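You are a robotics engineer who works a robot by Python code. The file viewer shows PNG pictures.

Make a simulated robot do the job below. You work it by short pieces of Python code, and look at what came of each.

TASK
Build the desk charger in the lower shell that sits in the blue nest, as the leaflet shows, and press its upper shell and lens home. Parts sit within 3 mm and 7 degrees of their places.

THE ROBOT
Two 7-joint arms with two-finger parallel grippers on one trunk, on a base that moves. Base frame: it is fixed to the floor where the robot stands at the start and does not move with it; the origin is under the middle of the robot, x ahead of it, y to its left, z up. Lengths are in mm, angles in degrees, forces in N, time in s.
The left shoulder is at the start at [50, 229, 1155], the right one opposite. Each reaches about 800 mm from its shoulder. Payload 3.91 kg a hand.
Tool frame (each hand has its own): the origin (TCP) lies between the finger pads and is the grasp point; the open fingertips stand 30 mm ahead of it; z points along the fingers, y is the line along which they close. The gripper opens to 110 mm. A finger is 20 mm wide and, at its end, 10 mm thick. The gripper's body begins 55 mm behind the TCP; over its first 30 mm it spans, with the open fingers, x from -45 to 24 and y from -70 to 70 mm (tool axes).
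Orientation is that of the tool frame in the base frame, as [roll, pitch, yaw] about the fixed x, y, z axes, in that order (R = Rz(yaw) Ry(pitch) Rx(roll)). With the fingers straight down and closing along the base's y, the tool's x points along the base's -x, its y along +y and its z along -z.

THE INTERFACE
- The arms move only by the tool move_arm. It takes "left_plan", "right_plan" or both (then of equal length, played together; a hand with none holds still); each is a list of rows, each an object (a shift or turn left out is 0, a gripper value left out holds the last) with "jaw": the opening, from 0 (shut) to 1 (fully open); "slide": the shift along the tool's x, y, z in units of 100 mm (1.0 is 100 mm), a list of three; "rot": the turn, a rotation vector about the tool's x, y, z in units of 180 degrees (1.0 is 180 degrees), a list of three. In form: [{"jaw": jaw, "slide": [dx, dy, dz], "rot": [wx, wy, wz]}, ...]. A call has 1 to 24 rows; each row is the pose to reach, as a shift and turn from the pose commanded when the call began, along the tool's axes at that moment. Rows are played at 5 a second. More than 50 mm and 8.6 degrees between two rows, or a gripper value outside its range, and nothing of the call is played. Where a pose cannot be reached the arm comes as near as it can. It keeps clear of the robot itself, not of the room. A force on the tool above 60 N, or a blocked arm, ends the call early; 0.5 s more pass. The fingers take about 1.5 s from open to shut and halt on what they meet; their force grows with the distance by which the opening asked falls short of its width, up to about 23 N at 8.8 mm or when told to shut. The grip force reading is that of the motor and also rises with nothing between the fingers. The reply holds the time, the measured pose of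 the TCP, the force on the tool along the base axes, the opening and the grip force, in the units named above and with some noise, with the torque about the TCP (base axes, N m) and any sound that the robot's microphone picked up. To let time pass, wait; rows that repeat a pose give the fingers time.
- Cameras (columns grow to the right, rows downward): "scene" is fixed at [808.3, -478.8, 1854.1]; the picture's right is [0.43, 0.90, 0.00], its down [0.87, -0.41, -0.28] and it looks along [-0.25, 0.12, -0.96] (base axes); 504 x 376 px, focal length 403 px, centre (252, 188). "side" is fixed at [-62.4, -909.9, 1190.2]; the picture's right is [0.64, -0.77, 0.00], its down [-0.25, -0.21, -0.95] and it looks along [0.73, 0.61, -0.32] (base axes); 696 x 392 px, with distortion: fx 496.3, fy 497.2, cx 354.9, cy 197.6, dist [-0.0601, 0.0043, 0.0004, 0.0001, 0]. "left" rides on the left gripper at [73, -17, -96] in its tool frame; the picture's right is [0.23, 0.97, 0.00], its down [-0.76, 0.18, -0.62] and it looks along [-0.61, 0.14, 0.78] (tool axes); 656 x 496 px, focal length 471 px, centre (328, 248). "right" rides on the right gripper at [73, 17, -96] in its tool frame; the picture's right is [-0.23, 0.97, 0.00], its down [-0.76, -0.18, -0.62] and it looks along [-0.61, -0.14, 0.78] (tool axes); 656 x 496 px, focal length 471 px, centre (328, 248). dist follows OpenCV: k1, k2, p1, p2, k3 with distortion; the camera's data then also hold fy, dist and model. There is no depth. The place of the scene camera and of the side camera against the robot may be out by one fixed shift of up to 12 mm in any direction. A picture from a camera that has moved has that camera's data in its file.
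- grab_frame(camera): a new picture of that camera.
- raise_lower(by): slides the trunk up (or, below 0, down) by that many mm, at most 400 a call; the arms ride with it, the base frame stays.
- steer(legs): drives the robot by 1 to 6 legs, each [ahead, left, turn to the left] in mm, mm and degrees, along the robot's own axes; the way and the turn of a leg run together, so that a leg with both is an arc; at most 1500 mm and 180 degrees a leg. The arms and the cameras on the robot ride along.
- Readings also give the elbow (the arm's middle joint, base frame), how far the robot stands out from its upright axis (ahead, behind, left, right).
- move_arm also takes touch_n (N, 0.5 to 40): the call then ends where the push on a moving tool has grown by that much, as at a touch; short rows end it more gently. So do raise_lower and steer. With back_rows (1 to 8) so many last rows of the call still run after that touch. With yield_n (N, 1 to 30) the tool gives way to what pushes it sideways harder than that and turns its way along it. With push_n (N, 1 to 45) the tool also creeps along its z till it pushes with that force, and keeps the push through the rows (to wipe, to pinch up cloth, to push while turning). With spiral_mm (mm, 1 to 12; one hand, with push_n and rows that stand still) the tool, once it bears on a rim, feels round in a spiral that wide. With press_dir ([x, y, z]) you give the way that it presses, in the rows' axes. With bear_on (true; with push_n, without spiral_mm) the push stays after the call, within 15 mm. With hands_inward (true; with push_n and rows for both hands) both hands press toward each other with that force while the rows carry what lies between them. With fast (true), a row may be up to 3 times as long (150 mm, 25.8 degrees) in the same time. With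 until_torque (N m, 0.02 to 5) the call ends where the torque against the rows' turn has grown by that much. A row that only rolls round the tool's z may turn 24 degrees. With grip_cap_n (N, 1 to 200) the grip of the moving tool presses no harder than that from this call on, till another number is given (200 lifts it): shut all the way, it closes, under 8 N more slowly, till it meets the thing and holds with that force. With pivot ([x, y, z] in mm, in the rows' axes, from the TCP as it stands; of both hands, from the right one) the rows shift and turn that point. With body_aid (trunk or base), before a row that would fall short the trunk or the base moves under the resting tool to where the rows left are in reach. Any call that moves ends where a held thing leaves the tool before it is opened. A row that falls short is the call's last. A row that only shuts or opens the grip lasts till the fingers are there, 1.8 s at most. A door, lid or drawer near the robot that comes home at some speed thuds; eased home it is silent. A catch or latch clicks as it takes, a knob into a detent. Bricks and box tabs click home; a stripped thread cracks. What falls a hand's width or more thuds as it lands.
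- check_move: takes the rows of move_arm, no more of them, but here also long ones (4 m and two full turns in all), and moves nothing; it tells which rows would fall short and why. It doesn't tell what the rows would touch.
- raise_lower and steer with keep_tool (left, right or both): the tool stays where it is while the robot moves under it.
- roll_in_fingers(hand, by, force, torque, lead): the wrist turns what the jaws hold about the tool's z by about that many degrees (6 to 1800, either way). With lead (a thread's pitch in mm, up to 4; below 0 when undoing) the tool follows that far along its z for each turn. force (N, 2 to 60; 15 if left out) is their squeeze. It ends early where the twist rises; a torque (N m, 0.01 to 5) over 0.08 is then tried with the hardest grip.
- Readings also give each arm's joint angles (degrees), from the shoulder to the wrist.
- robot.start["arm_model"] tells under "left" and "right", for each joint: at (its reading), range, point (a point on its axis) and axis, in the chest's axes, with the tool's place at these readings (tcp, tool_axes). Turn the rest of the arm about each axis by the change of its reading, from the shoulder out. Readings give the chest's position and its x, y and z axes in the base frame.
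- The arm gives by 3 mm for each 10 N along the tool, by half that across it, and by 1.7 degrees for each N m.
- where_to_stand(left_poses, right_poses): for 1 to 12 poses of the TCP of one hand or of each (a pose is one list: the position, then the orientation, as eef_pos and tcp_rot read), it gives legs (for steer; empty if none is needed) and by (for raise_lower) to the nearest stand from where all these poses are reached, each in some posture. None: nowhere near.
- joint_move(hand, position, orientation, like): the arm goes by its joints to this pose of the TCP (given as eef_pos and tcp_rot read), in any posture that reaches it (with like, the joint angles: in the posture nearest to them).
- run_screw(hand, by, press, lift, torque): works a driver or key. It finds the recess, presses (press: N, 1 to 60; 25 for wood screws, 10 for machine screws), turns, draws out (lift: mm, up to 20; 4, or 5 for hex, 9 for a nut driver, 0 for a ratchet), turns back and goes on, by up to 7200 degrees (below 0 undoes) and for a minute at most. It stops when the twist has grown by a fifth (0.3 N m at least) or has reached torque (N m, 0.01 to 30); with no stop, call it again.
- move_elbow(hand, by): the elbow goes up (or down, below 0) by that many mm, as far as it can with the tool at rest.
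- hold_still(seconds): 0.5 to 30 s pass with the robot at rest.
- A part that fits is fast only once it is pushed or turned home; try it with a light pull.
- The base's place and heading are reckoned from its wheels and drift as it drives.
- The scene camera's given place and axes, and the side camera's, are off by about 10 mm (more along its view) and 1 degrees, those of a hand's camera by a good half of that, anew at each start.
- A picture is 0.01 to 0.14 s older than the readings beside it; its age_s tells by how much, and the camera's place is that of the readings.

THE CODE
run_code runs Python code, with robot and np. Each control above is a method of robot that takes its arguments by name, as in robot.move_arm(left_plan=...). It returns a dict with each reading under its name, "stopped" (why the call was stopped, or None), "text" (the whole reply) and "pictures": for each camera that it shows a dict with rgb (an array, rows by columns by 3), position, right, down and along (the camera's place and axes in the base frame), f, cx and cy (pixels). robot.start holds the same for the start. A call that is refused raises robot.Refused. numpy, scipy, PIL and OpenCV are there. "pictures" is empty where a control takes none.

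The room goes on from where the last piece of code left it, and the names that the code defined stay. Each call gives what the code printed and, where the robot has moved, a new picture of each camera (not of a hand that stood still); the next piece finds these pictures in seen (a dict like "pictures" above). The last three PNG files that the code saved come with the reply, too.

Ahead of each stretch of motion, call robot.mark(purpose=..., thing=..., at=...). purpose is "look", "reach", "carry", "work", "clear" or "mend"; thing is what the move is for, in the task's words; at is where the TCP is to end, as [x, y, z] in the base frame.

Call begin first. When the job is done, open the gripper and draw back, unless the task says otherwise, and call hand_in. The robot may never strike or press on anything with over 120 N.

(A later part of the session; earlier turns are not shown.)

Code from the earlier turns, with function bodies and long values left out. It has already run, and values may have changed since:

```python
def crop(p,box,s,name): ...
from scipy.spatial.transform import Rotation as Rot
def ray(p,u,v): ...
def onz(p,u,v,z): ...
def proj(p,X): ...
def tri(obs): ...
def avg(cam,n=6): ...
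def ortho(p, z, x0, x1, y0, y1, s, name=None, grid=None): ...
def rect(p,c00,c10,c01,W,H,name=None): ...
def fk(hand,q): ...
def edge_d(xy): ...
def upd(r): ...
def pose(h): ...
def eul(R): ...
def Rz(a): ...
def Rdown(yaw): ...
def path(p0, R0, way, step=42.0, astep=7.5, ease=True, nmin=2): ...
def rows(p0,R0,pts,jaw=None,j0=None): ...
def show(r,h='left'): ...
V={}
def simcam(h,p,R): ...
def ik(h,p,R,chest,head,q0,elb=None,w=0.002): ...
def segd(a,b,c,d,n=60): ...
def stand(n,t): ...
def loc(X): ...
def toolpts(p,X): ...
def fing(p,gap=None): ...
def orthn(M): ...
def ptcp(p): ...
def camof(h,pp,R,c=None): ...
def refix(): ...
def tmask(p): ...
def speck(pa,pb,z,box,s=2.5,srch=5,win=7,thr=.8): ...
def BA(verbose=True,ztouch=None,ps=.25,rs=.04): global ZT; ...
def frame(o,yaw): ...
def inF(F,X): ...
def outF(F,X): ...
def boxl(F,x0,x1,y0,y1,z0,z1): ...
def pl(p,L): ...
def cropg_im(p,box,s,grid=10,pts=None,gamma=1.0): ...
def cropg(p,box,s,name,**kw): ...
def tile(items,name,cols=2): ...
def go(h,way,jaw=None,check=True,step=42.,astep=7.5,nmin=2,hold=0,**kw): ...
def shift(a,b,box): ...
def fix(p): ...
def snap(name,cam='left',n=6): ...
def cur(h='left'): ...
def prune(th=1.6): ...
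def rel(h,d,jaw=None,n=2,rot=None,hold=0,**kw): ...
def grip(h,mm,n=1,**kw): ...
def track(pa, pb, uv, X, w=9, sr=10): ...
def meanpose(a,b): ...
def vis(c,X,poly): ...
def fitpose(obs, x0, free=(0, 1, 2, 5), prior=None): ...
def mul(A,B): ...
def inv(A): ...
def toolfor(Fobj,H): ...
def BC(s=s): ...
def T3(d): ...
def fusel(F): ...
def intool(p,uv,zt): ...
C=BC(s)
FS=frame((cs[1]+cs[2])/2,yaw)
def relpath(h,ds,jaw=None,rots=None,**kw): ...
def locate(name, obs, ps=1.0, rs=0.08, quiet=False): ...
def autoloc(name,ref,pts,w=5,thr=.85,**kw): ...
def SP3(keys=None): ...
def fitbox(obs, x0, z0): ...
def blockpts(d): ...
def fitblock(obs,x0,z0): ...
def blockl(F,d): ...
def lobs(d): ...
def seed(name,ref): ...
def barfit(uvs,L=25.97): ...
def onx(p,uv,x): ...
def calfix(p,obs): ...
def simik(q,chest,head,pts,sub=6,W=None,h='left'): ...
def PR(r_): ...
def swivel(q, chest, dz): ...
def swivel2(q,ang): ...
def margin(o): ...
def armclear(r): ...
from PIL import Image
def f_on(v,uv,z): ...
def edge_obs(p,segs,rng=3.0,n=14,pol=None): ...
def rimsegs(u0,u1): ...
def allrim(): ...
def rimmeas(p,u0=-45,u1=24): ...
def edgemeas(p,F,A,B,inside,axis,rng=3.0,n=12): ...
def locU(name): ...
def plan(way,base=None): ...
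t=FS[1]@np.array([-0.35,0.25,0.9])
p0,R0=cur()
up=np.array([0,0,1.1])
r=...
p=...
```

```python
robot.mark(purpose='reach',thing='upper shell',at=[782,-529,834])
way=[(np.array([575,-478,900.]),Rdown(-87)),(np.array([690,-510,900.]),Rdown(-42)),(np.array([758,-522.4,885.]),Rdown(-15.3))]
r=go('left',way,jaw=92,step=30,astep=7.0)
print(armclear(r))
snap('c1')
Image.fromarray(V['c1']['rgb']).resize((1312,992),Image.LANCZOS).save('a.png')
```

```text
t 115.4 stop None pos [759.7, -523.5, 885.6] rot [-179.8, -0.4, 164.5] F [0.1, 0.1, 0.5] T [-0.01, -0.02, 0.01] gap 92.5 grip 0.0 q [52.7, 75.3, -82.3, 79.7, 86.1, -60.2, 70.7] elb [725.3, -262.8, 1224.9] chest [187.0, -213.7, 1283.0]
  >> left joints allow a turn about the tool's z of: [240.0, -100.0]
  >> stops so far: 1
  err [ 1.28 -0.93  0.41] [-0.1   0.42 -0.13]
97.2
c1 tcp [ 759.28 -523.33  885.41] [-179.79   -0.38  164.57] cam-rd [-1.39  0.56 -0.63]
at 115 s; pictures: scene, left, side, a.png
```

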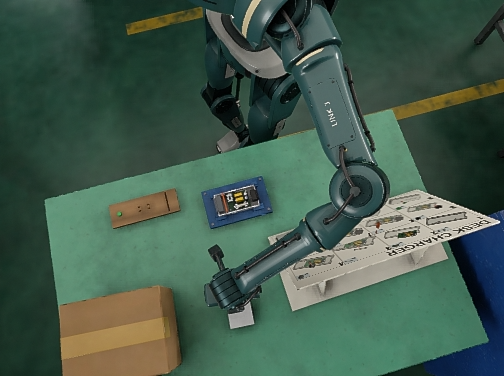

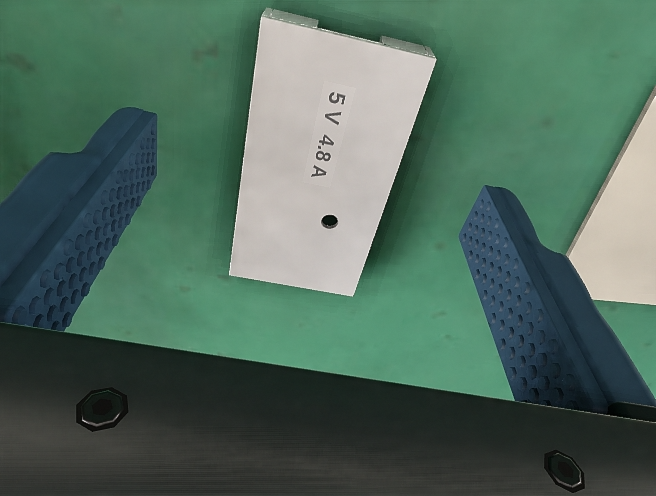

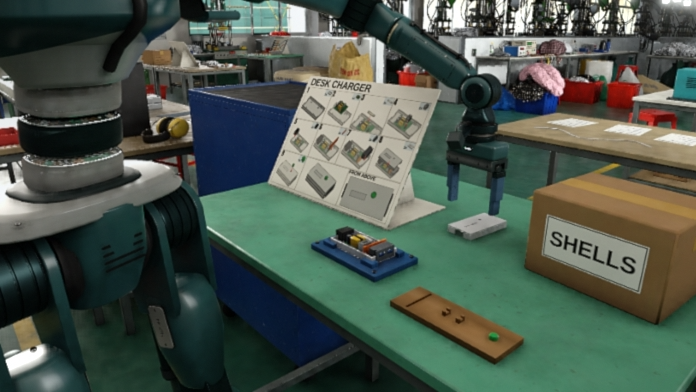

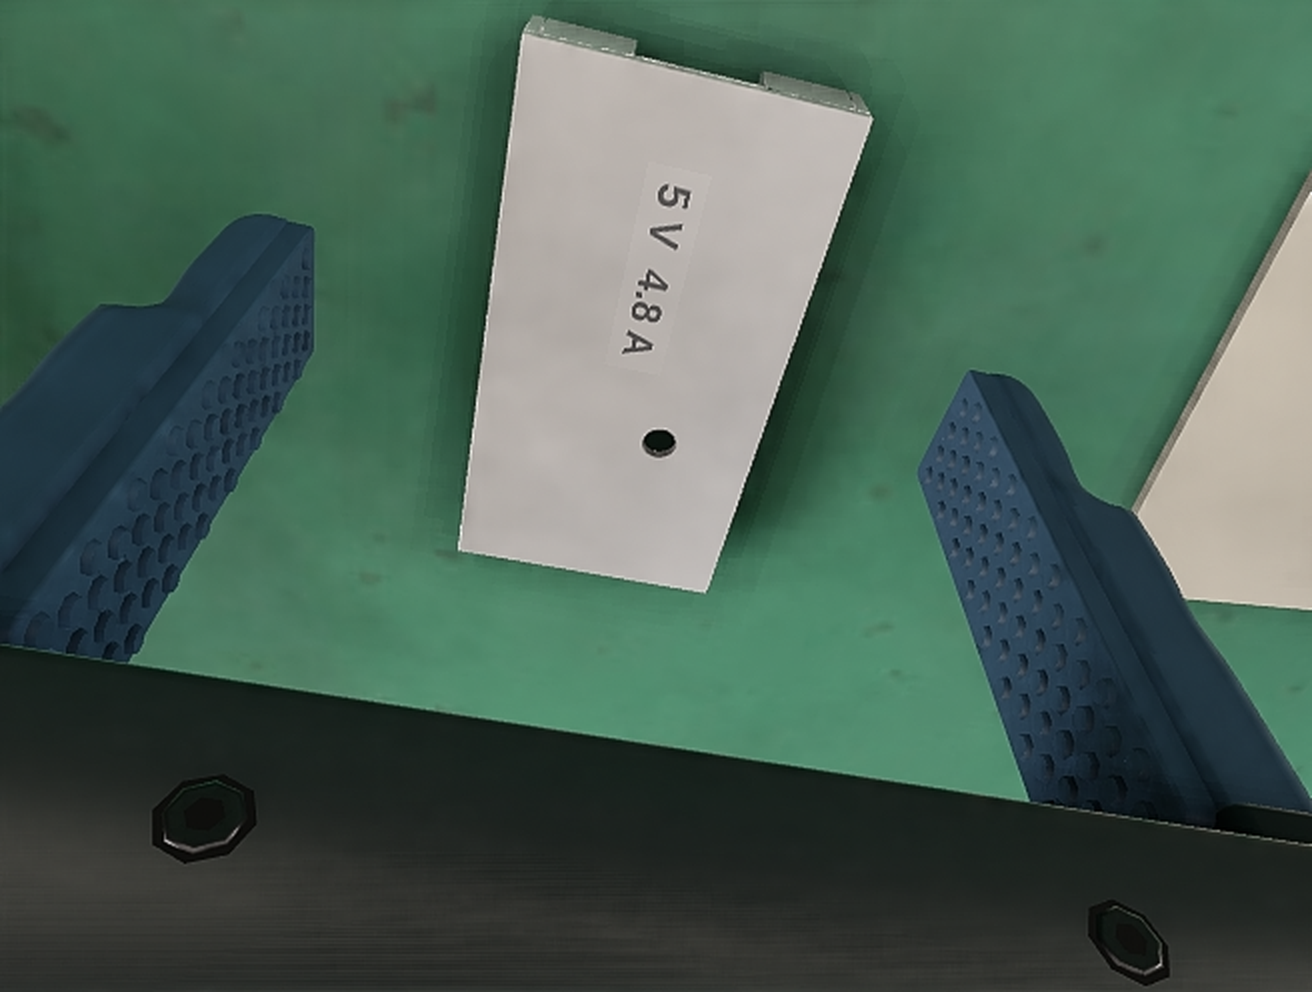

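```python
from scipy.optimize import least_squares
def poseof(x): return (np.array(x[:3],float),Rot.from_euler('xyz',x[3:6],degrees=True).as_matrix())
def fitedges(p,F0,segs,free=(0,1,2,5),rng=(6,3,2),n=40,prior=None,quiet=False):
    # segs: (A,B,toward-bright) in object frame ; update is in the object's own frame
    F=F0
    for rg in rng:
        obs=[]
        for si,(A,B,ins) in enumerate(segs):
            A=np.array(A,float);B=np.array(B,float)
            Aw,Bw=outF(F,A),outF(F,B)
            mid=(Aw+Bw)/2; uv=proj(p,mid)[0]; d=proj(p,mid+(Bw-Aw)/50)[0]-uv; d/=np.linalg.norm(d); nn=np.array([-d[1],d[0]])
            c=proj(p,outF(F,(A+B)/2+np.array(ins,float)))[0]
            k=int(max(4,min(n,np.linalg.norm(B-A)/1.2)))
            for o in edge_obs(p,[(Aw,Bw,np.sign(np.dot(c-uv,nn)))],n=k,rng=rg):
                obs.append((si,inF(F,o[1]),o[2],o[3]))
        X=np.array([o[1] for o in obs]);U=np.array([o[2] for o in obs]);N=np.array([o[3] for o in obs]);S=np.array([o[0] for o in obs])
        def full(y):
            x=np.zeros(6);x[list(free)]=y;return mul(F,poseof(x))
        def f(y):
            G=full(y); e=((proj(p,X@G[1].T+G[0])-U)*N).sum(1)
            return e if prior is None else np.r_[e,prior(G)]
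        s=least_squares(f,np.zeros(len(free)),loss='soft_l1',f_scale=0.3); F=full(s.x); e=f(s.x)[:len(S)]
    if not quiet: print('  fit',np.round(F[0],2),np.round(eul(F[1]),2),'res',[(int((S==i).sum()),round(float(np.median(e[S==i])),2)) if (S==i).any() else None for i in range(len(segs))],'rms',round(float(np.sqrt(np.mean(e**2))),2))
    return F
p=V['c1']
for uv in ((261.7,17),(436.5,59.5),(353,296),(229.5,275)): print(np.round(onz(p,*uv,813.5),1))
cs=np.array([onz(p,*uv,813.5) for uv in ((261.7,17),(436.5,59.5),(353,296),(229.5,275))]).reshape(4,3)
ax=(cs[2]+cs[3]-cs[0]-cs[1]); F0=frame(cs.mean(0),np.degrees(np.arctan2(ax[1],ax[0])))
TOP=[((-52,-29,0),(52,-29,0),(0,1,0)),((-52,29,0),(52,29,0),(0,-1,0)),((55,-27,0),(55,27,0),(-1,0,0)),((-55,-27,0),(-55,27,0),(1,0,0))]
FC=fitedges(p,F0,TOP); FC6=fitedges(p,FC,TOP,free=(0,1,2,3,4,5))
cropg(p,(250,0,450,80),6,'a.png',gamma=0.8)
cropg(p,(310,203,350,243),20,'b.png',gamma=0.7)
```

```text
[ 723.3 -541.6  813.5]
[ 738.4 -484.9  813.5]
[ 845.9 -513.3  813.5]
[ 831.2 -570.   813.5]
  fit [ 783.15 -527.34  816.31] [  0.     0.   -14.78] res [(40, -0.04), (40, 0.05), (40, 0.03), (40, -0.19)] rms 0.63
  fit [ 783.14 -527.34  816.35] [  0.03   0.05 -14.77] res [(40, -0.02), (40, 0.01), (40, 0.01), (40, -0.14)] rms 0.63
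at 115 s; pictures: a.png, b.png
```

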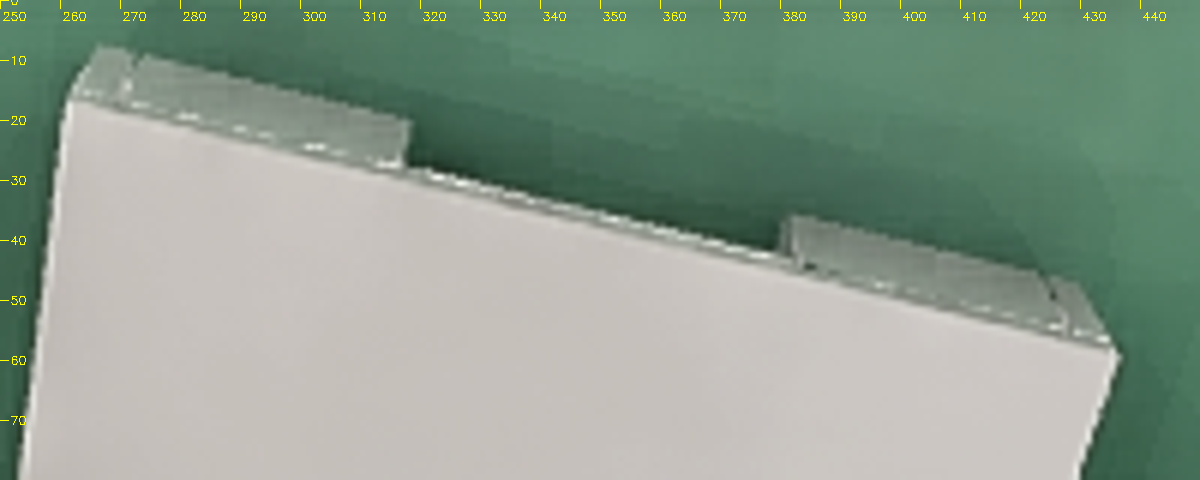

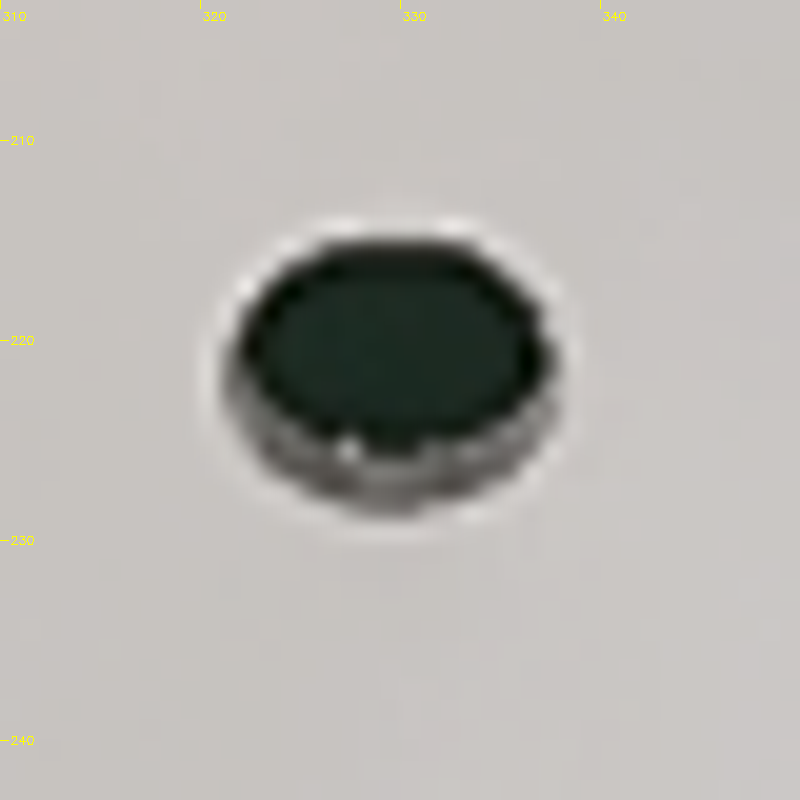

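```python
p=V['c1']
TOP=[((-52,-29,0),(52,-29,0),(0,1,0)),((-52,29,0),(52,29,0),(0,-1,0)),((55,-27,0),(55,27,0),(-1,0,0)),((-55,-27,0),(-55,-13,0),(1,0,0)),((-55,13,0),(-55,27,0),(1,0,0))]
FC=fitedges(p,FC,TOP,rng=(2,1.5))
def onplane(p,F,uv,axis,val):
    a=inF(F,p['position']); b=inF(F,onz(p,uv[0],uv[1],800.)).reshape(3); t=(val-a[axis])/(b[axis]-a[axis]); return a+(b-a)*t
for uv in ((266.6,7.6),(318.5,20),(382,35.6),(429.5,46.7)): print(np.round(onplane(p,FC,uv,0,-55),2))
print('hole',np.round(onplane(p,FC,(329.5,221.9),2,0),2),np.round(onplane(p,FC,(321.2,221.9),2,0),2),np.round(onplane(p,FC,(337.9,221.9),2,0),2))
sd=avg('side',12)
print(type(sd))
im=sd['rgb'] if isinstance(sd,dict) else sd
Image.fromarray(np.clip(im,0,255).astype(np.uint8)[205:250,440:515]).resize((1200,720),Image.BICUBIC).save('a.png')
cropg(V['leaf'],(130,122,220,202),13,'b.png')
tile([(V['n1'],(520,285,600,365),8),(V['leaf'],(20,55,100,135),8)],'c.png',2)
```

```text
fit [ 783.26 -527.36  816.21] [  0.     0.   -14.78] res [(40, -0.07), (40, 0.09), (40, 0.06), (11, -0.09), (11, -0.02)] rms 0.1
[-55.   -28.82 -13.64]
[-55.   -11.04 -14.06]
[-55.    11.45 -13.97]
[-55.    28.91 -14.74]
hole [16.07  8.94  0.  ] [16.85  5.61  0.  ] [15.29 12.32  0.  ]
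<class 'dict'>
at 115 s; pictures: a.png, b.png, c.png
```

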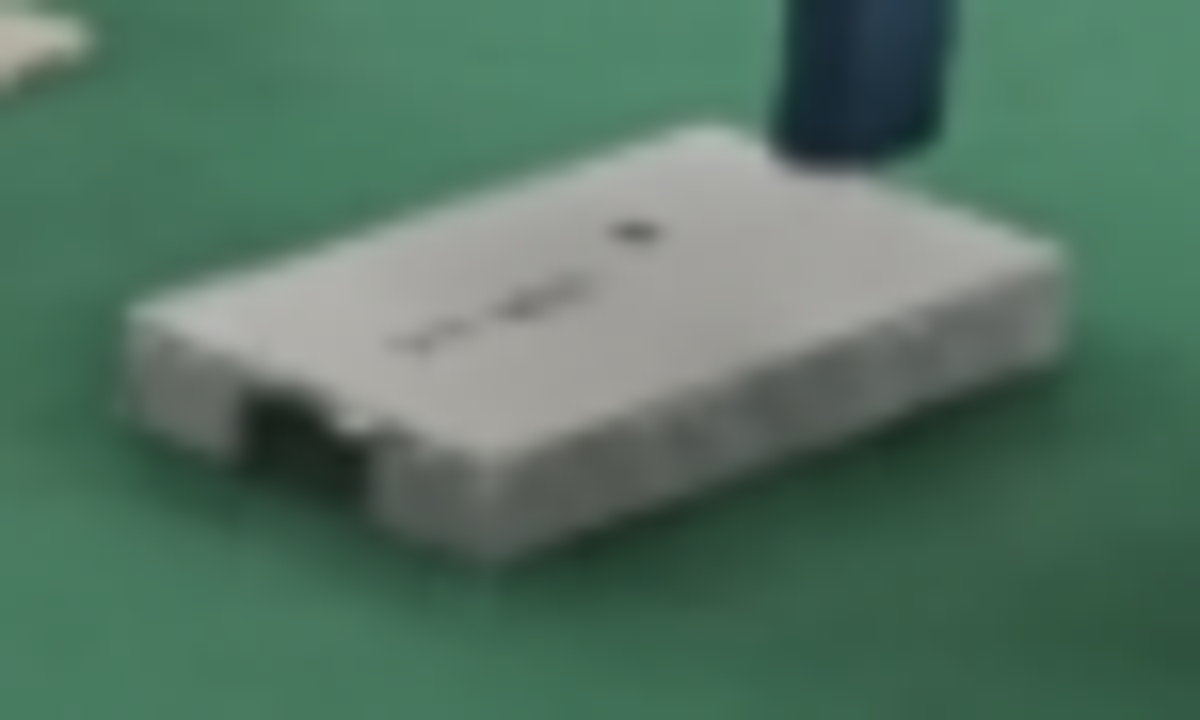

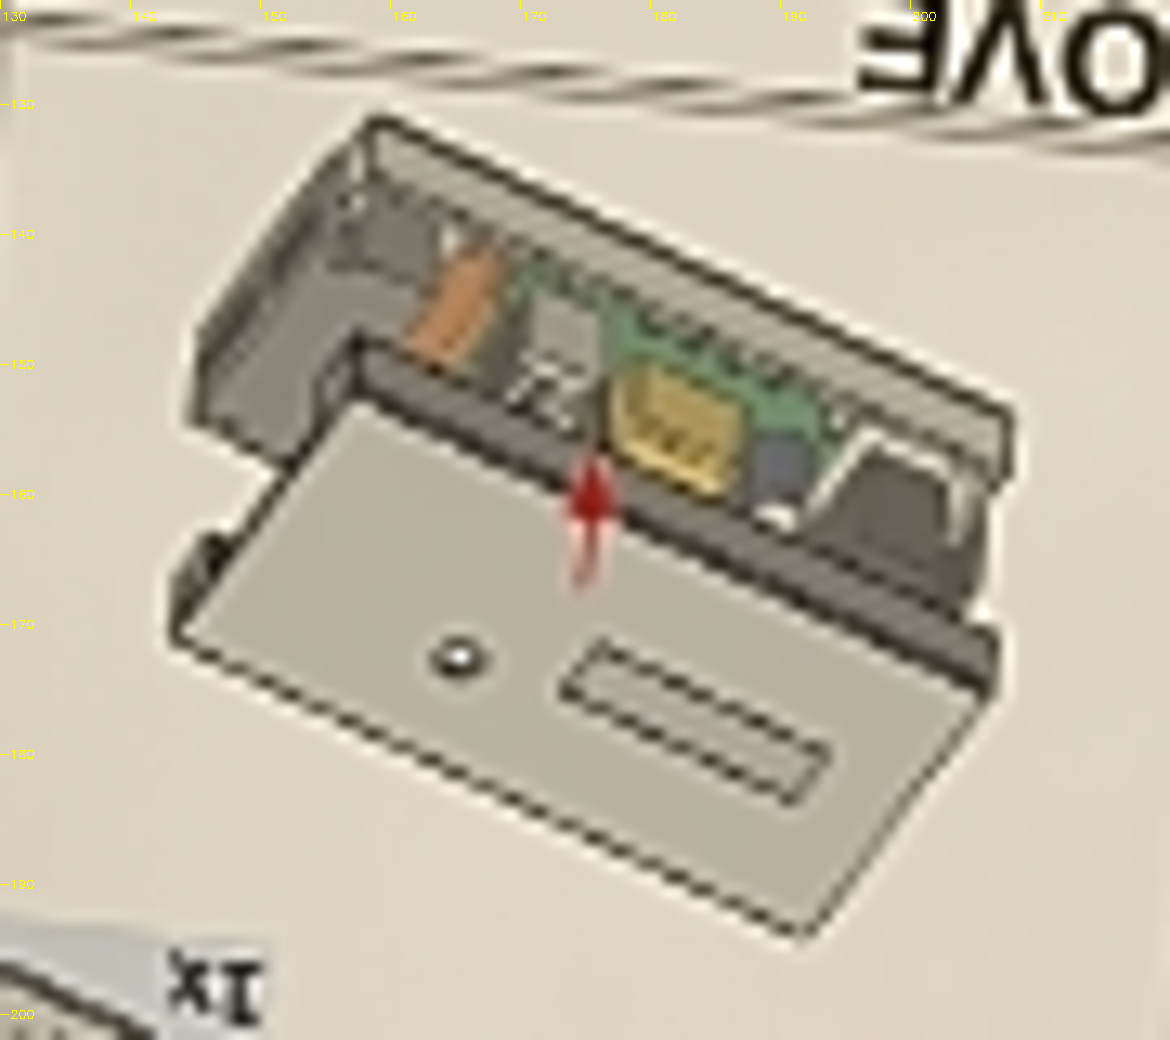

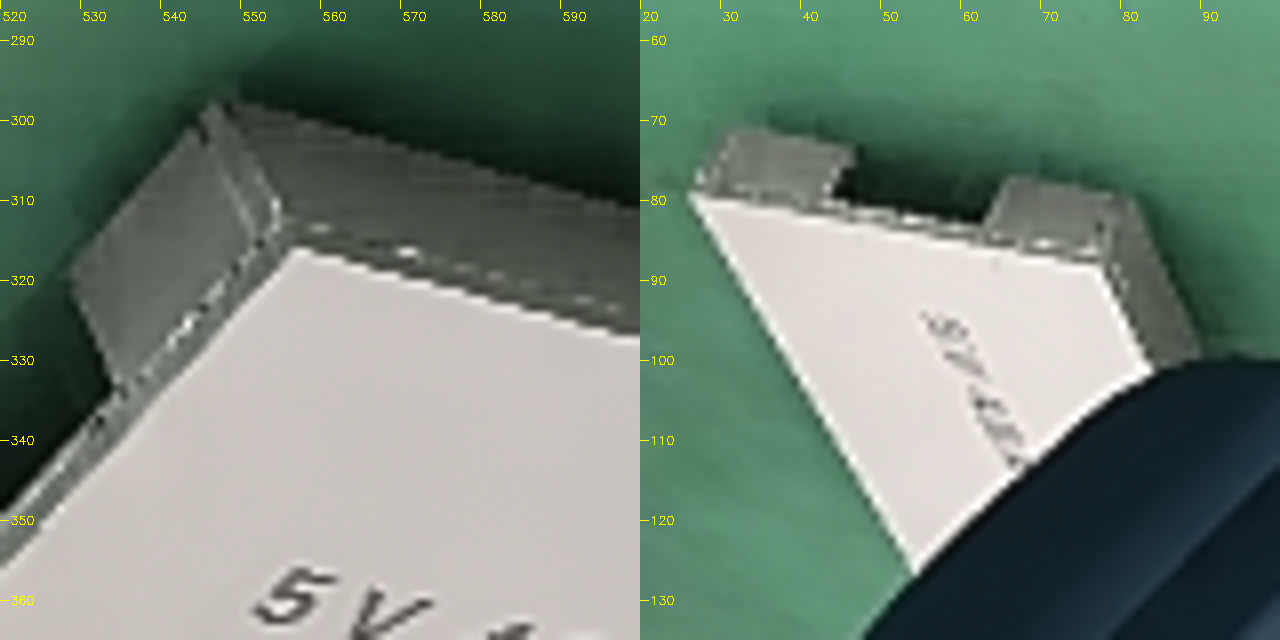

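```python
yawc=eul(FC[1])[2]
g=outF(FC,np.array([-9.,0,19.]))
robot.mark(purpose='reach',thing='upper shell',at=g.tolist())
r=go('left',[(g+np.array([0,0,20.]),Rdown(yawc)),(g,Rdown(yawc))],jaw=70,step=12,astep=5)
print(armclear(r))
snap('c2')
p=V['c2']
TOP2=[((-52,-29,0),(-22,-29,0),(0,1,0)),((-52,29,0),(-22,29,0),(0,-1,0)),((55,-22,0),(55,22,0),(-1,0,0)),((-55,-27,0),(-55,-13,0),(1,0,0)),((-55,13,0),(-55,27,0),(1,0,0))]
FC2=fitedges(p,FC,TOP2,rng=(7,3,1.5))
H=mul(inv(p['tcp']),FC2); print(np.round(H[0],2),np.round(eul(H[1]),2))
Image.fromarray(V['c2']['rgb']).resize((1312,992),Image.LANCZOS).save('a.png')
```

```text
t 117.0 stop None pos [773.8, -524.0, 833.9] rot [180.0, 0.2, 164.8] F [-0.4, -0.7, 0.4] T [0.0, -0.02, -0.01] gap 70.5 grip 0.0 q [48.3, 68.8, -82.7, 68.4, 87.5, -55.1, 66.0] elb [712.3, -285.4, 1194.9] chest [187.0, -213.7, 1283.0]
  >> left joints allow a turn about the tool's z of: [230.0, -100.0]
  >> stops so far: 1
  err [-0.75  0.75 -1.42] [-0.02 -0.22 -0.33]
75.9
c2 tcp [ 773.81 -524.31  833.79] [179.96   0.22 164.9 ] cam-rd [ 0.02 -1.05 -0.38]
  fit [ 783.26 -526.63  815.47] [  0.     0.   -14.76] res [(25, 0.11), (25, -0.13), (36, -0.1), (6, 0.08), (11, 0.06)] rms 0.13
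[-9.66  0.22 18.36] [179.96  -0.22 179.66]
at 117 s; pictures: scene, left, side, a.png
```

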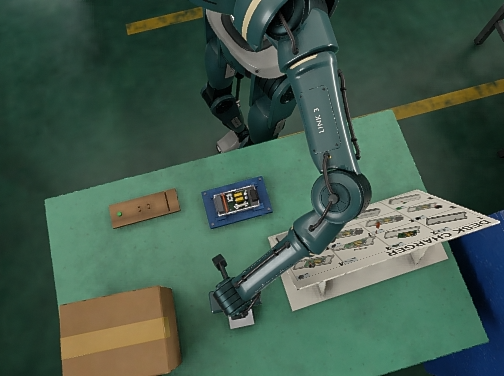

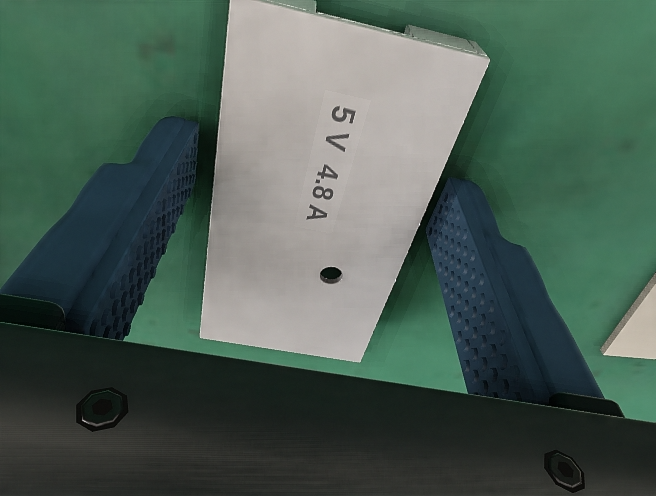

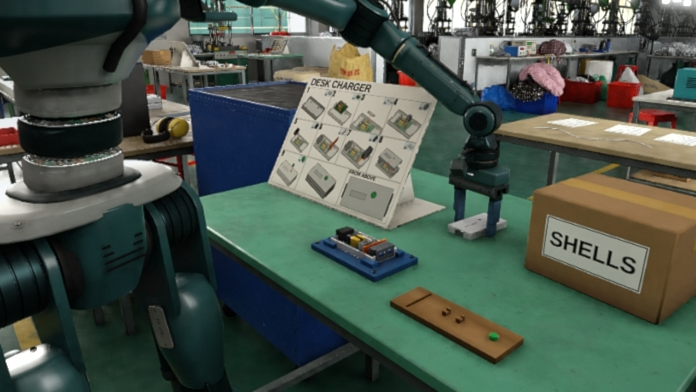

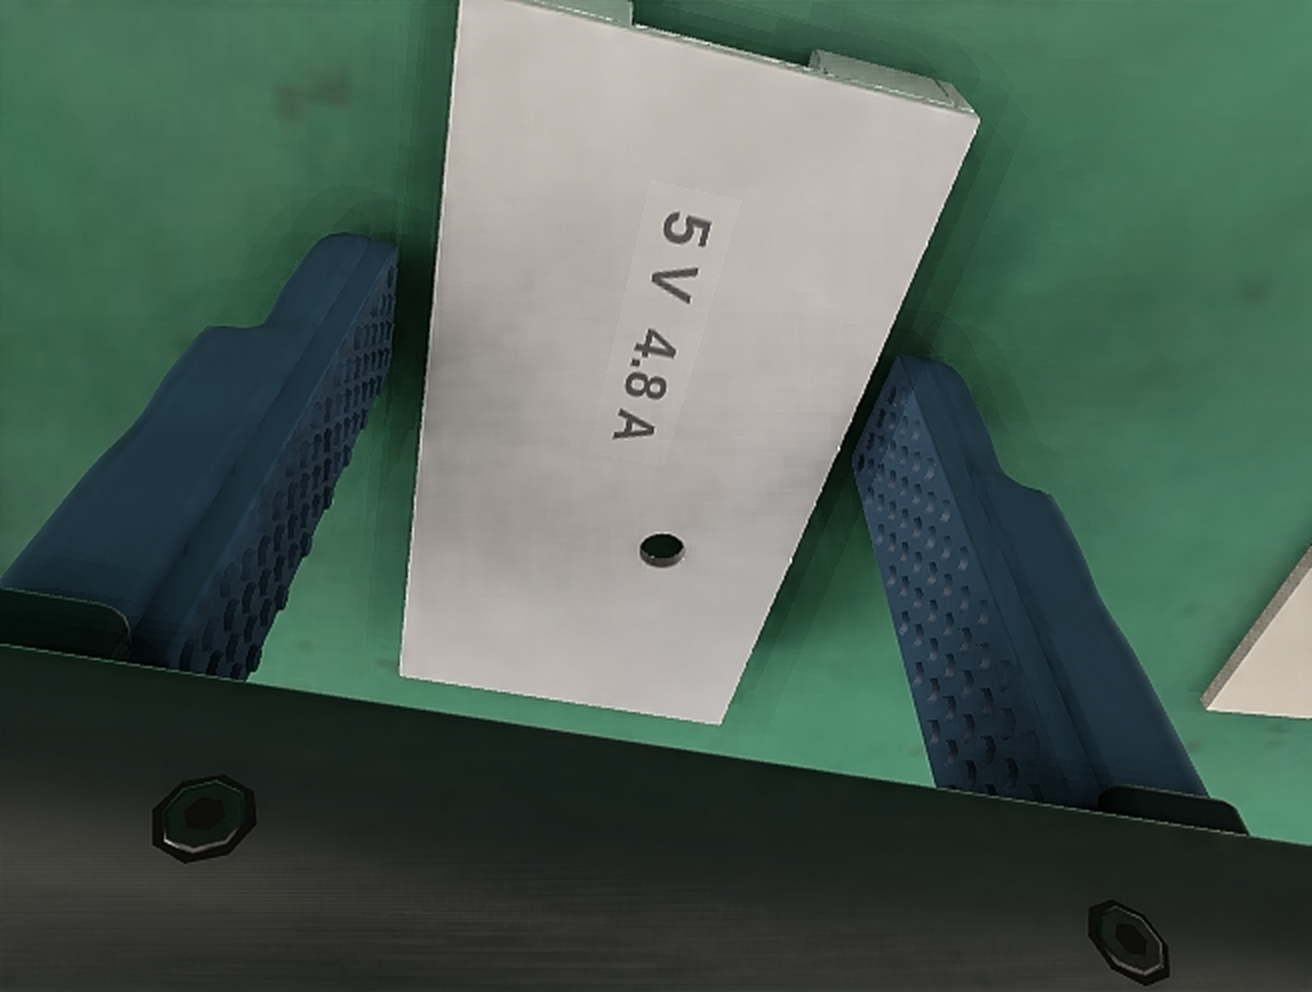

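```python
from scipy.ndimage import map_coordinates, gaussian_filter
def samp(p,X,sig=0.8):
    im=gaussian_filter(p['rgb'].astype(float).sum(2),sig); uv=proj(p,X)
    return map_coordinates(im,[uv[:,1]-0.5,uv[:,0]-0.5],order=1,mode='nearest')
for uv0 in ((157,47),(628,145)):
    out=[]
    for h in np.arange(-20,-11,0.5):
        c=onplane(V['c2'],FC2,uv0,2,h)
        g_=np.mgrid[-9:9:0.4,-9:9:0.4].reshape(2,-1).T
        X=np.c_[g_+c[:2],np.full(len(g_),h)]
        a=samp(V['c1'],X@FC[1].T+FC[0]); b=samp(V['c2'],X@FC2[1].T+FC2[0])
        A=np.c_[np.ones(len(g_)),g_]; a-=A@np.linalg.lstsq(A,a,rcond=None)[0]; b-=A@np.linalg.lstsq(A,b,rcond=None)[0]
        out.append((h,round(float(np.corrcoef(a,b)[0,1]),3)))
    print([(float(a),b) for a,b in out])
r=grip('left',0,grip_cap_n=22)
snap('c3'); p=V['c3']
FC3=fitedges(p,FC2,TOP2,rng=(4,2,1.5),free=(0,1,2,3,4,5))
H=mul(inv(p['tcp']),FC3); print(np.round(H[0],2),np.round(eul(H[1]),2))
```

```text
[(-20.0, 0.772), (-19.5, 0.771), (-19.0, 0.77), (-18.5, 0.768), (-18.0, 0.766), (-17.5, 0.763), (-17.0, 0.76), (-16.5, 0.756), (-16.0, 0.752), (-15.5, 0.747), (-15.0, 0.742), (-14.5, 0.736), (-14.0, 0.73), (-13.5, 0.724), (-13.0, 0.717), (-12.5, 0.71), (-12.0, 0.702), (-11.5, 0.694)]
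[(-20.0, 0.875), (-19.5, 0.882), (-19.0, 0.886), (-18.5, 0.889), (-18.0, 0.889), (-17.5, 0.887), (-17.0, 0.883), (-16.5, 0.877), (-16.0, 0.869), (-15.5, 0.858), (-15.0, 0.845), (-14.5, 0.83), (-14.0, 0.814), (-13.5, 0.795), (-13.0, 0.775), (-12.5, 0.754), (-12.0, 0.731), (-11.5, 0.707)]
t 118.1 stop None pos [773.9, -523.8, 833.9] rot [180.0, 0.2, 164.8] F [-0.1, -0.8, 0.4] T [0.01, -0.04, 0.02] gap 57.6 grip 22.5 q [48.3, 68.8, -82.7, 68.4, 87.4, -55.1, 66.0] elb [712.3, -285.4, 1194.9] chest [186.9, -213.7, 1283.0]
  >> left joints allow a turn about the tool's z of: [230.0, -100.0]
  >> stops so far: 1
c3 tcp [ 773.89 -524.11  833.8 ] [179.95   0.23 164.9 ] cam-rd [-0.03 -1.03 -0.34]
  fit [ 783.34 -526.54  815.34] [ -0.14  -0.03 -14.89] res [(25, -0.0), (25, 0.01), (36, -0.01), (6, -0.08), (11, 0.02)] rms 0.08
[-9.68  0.1  18.5 ] [179.81  -0.2  179.78]
at 118 s; pictures: scene, left, side
```

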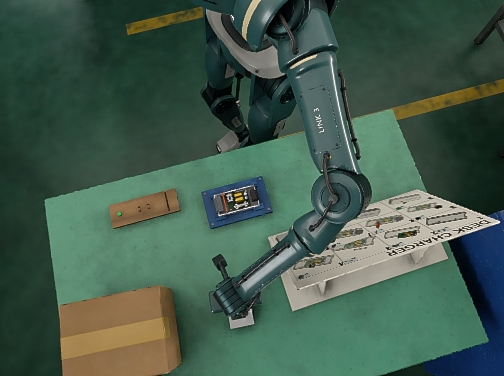

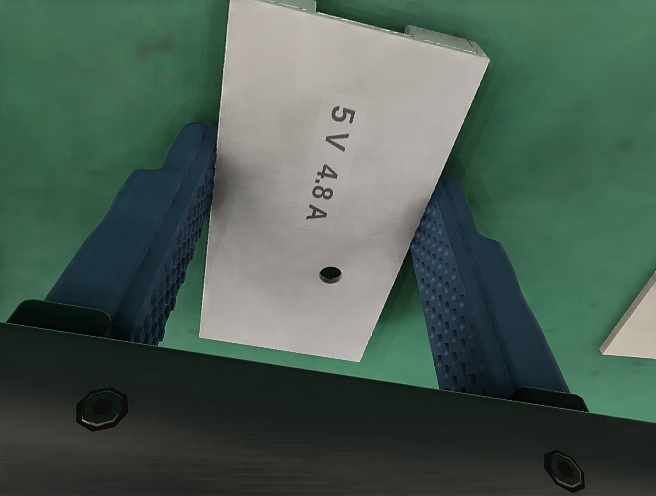

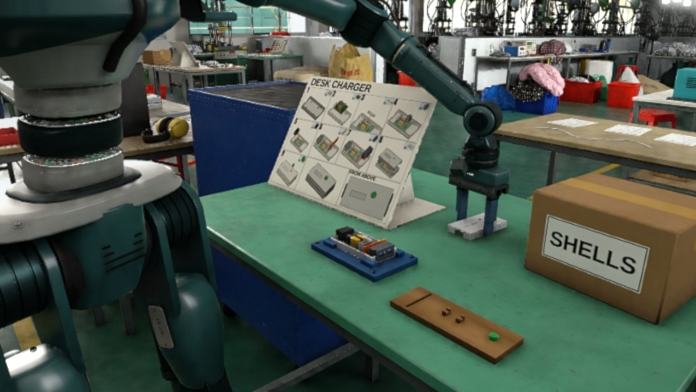

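```python
HC=H
Ft=(outF(FS,np.array([0,0.1,14+17.])),FS[1])
pt,Rt=toolfor(Ft,HC); print(pt,eul(Rt))
p0,R0=cur()
robot.mark(purpose='carry',thing='upper shell',at=(pt-[0,0,17]).tolist())
way=[(p0+[0,0,22],R0),(p0+[-14,2,52],Rdown(-19)),(np.array([690,-500,900.]),Rdown(-47)),(np.array([590,-437,900.]),Rdown(-88)),(pt+[3,-2,17],Rt),(pt,Rt)]
r=go('left',way,step=30,astep=7.0,hold=1)
snap('c4'); p=V['c4']
F=fitedges(p,mul(p['tcp'],HC),TOP2,rng=(3,2,1.5),free=(0,1,2,3,4,5))
H=mul(inv(p['tcp']),F); print(np.round(H[0],2),np.round(eul(H[1]),2))
Image.fromarray(V['c4']['rgb']).resize((1312,992),Image.LANCZOS).save('a.png')
```

```text
[ 548.36 -410.32  874.79] [179.81   0.2   79.35]
t 121.8 stop None pos [547.0, -411.5, 877.1] rot [179.9, 0.0, 79.9] F [-0.7, -0.2, 0.0] T [0.02, 0.02, 0.0] gap 57.6 grip 23.2 q [40.8, 80.1, -88.0, 126.6, 51.6, -59.8, 38.4] elb [726.1, -232.2, 1228.4] chest [186.9, -213.6, 1283.0]
  >> left joints allow a turn about the tool's z of: [210.0, -130.0]
  >> stops so far: 1
  err [-1.4  -1.69  1.81] [0.17 0.06 0.55]
c4 tcp [ 546.96 -412.01  876.6 ] [179.9    0.04  79.9 ] cam-rd [-0.12 -1.71 -1.67]
  fit [ 545.45 -421.37  858.09] [ -0.1    0.02 -99.86] res [(25, 0.01), (25, -0.01), (36, -0.01), (2, -0.29), (4, 0.12)] rms 0.15
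[-9.46  0.12 18.52] [179.81  -0.06 179.76]
at 122 s; pictures: scene, left, side, a.png
```

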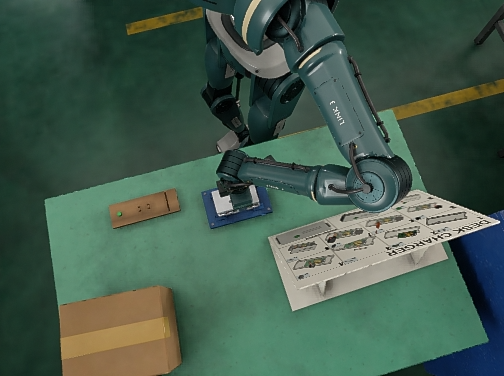

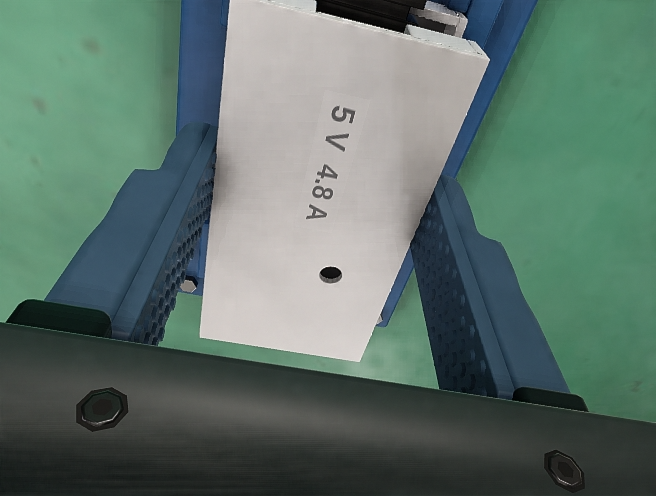

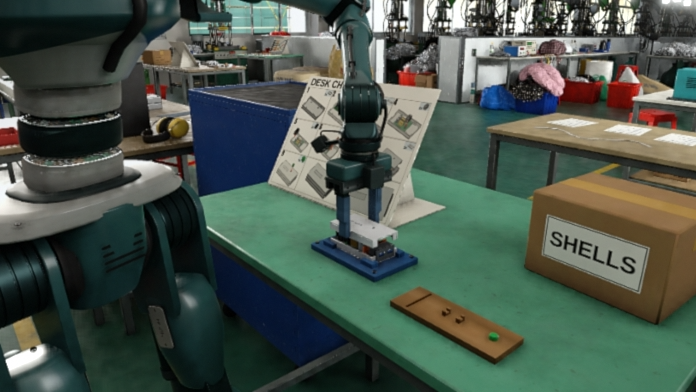

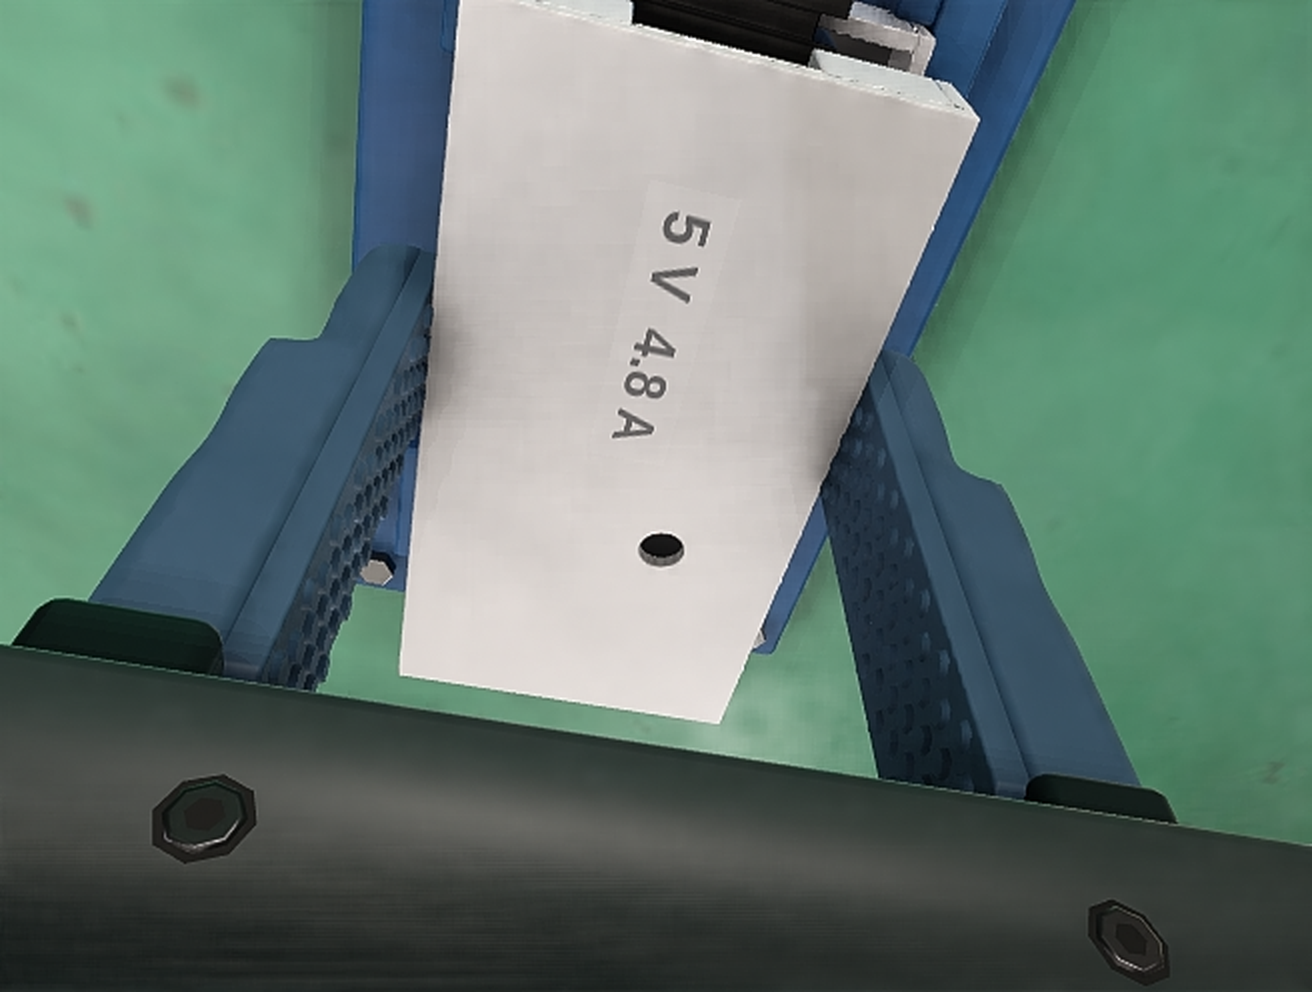

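```python
def chan(p,w):
    q=dict(p); a=p['rgb'].astype(float)@np.array(w,float); q['rgb']=np.repeat(a[:,:,None],3,2); return q
def rimmodel(spec):
    S=[]
    for k,a,b in spec:
        if k=='L': S+=[((a,-29,0),(b,-29,0),(0,1,0)),((a,-26.58,0),(b,-26.58,0),(0,-1,0))]
        if k=='R': S+=[((a,29,0),(b,29,0),(0,-1,0)),((a,26.58,0),(b,26.58,0),(0,1,0))]
        if k=='N': S+=[((-55,a,0),(-55,b,0),(1,0,0)),((-52.58,a,0),(-52.58,b,0),(-1,0,0))]
        if k=='F': S+=[((55,a,0),(55,b,0),(-1,0,0)),((52.58,a,0),(52.58,b,0),(1,0,0))]
    return S
SH={}
spec={'n5':[('L',-48,48),('R',-48,48),('N',13,25),('F',20,25),('F',-25,-20)],
      'n4':[('L',-48,-15),('R',-48,-5),('N',13,25),('F',20,25)],
      'b5':[('L',-48,48),('R',-48,15),('N',-25,-15),('F',20,25),('F',-25,-20)],
      'b7':[('L',-48,48),('R',-48,15),('N',-25,-15),('F',20,25),('F',-25,-20)],
      'u9':[('L',8,24),('L',38,50),('R',5,24),('R',44,50),('F',24,26),('F',-25,-22.5)]}
for n in spec:
    p=V[n] if n=='u9' else C[n]
    print(n,end=' '); SH[n]=fitedges(p,FS,rimmodel(spec[n]),rng=(3,2,1.5))
ZP=-13.8
for n in spec:
    p=V[n] if n=='u9' else C[n]; F=SH[n]; pb=chan(p,(0,-1,1))
    print(n,'L',edgemeas(pb,F,(-50,-51,ZP),(-10,-51,ZP),(0,1,0),1,rng=6,n=25),edgemeas(pb,F,(10,-51,ZP),(45,-51,ZP),(0,1,0),1,rng=6,n=25),
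      'R',edgemeas(pb,F,(-50,51,ZP),(-10,51,ZP),(0,-1,0),1,rng=6,n=25),edgemeas(pb,F,(10,51,ZP),(45,51,ZP),(0,-1,0),1,rng=6,n=25),
      'F',edgemeas(pb,F,(84,-30,ZP),(84,0,ZP),(-1,0,0),0,rng=6,n=25),edgemeas(pb,F,(84,0,ZP),(84,30,ZP),(-1,0,0),0,rng=6,n=25))
cropg(V['c4'],(300,0,500,80),6,'a.png',gamma=0.6)
tile([(V['c4'],(165,255,225,315),10),(V['c4'],(350,280,410,340),10)],'b.png',2)
Image.fromarray(np.hstack([C['n5']['rgb'],V['i8']['rgb']])).save('c.png')
```

```text
n5   fit [ 546.59 -419.84  825.34] [   0.      0.   -100.59] res [(18, -0.02), (37, 0.19), (26, -0.12), (26, 0.03), (10, 0.18), (10, -0.09), (2, -0.05), (2, -0.62), (4, -0.09), (4, -0.09)] rms 0.45
n4   fit [ 546.66 -419.88  825.17] [   0.      0.   -100.46] res [(27, -0.09), (27, 0.05), (35, -0.07), (35, 0.15), (10, 0.19), (10, -0.23), (1, 0.07), (1, -1.26)] rms 0.3
b5   fit [ 546.88 -419.86  825.24] [   0.      0.   -100.43] res [(40, -0.07), (40, 0.03), (36, 0.02), (36, 0.02), (8, -0.15), (8, -0.0), (4, -0.09), (4, 0.49), (4, -0.07), (4, 0.29)] rms 0.23
b7   fit [ 546.9  -419.92  825.41] [   0.      0.   -100.46] res [(40, 0.0), (40, 0.04), (32, -0.08), (33, -0.03), (7, 0.03), (8, 0.3), (4, 0.0), (4, -0.25), (4, -0.11), (4, -0.12)] rms 0.2
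u9   fit [ 546.7  -419.81  825.06] [   0.      0.   -100.68] res [(9, 0.27), (9, -0.25), (10, 0.23), (10, -0.48), (15, -0.16), (15, 0.05), (5, 0.03), (5, 0.67), (4, 0.15), (4, -0.47), (4, 0.08), (4, 0.08)] rms 0.32
n5 L (-51.65, 0.01, 20) (-51.55, 0.03, 17) R (51.19, 0.03, 25) (51.29, 0.02, 16) F (83.76, 0.03, 21) (83.69, 0.02, 25)
n4 L (-51.51, 0.01, 19) (-51.53, 0.01, 25) R (51.21, 0.02, 25) (51.22, 0.02, 20) F (83.87, 0.03, 16) (83.84, 0.02, 24)
b5 L None None R (50.5, 0.01, 25) None F (84.75, 0.01, 16) (84.74, 0.02, 25)
b7 L None None R (50.47, 0.02, 25) None F (84.52, 0.02, 16) (84.53, 0.02, 25)
u9 L None (-51.3, 0.02, 17) R None (51.4, 0.04, 25) F (84.39, 0.03, 23) (84.24, 0.02, 25)
at 122 s; pictures: a.png, b.png, c.png
```

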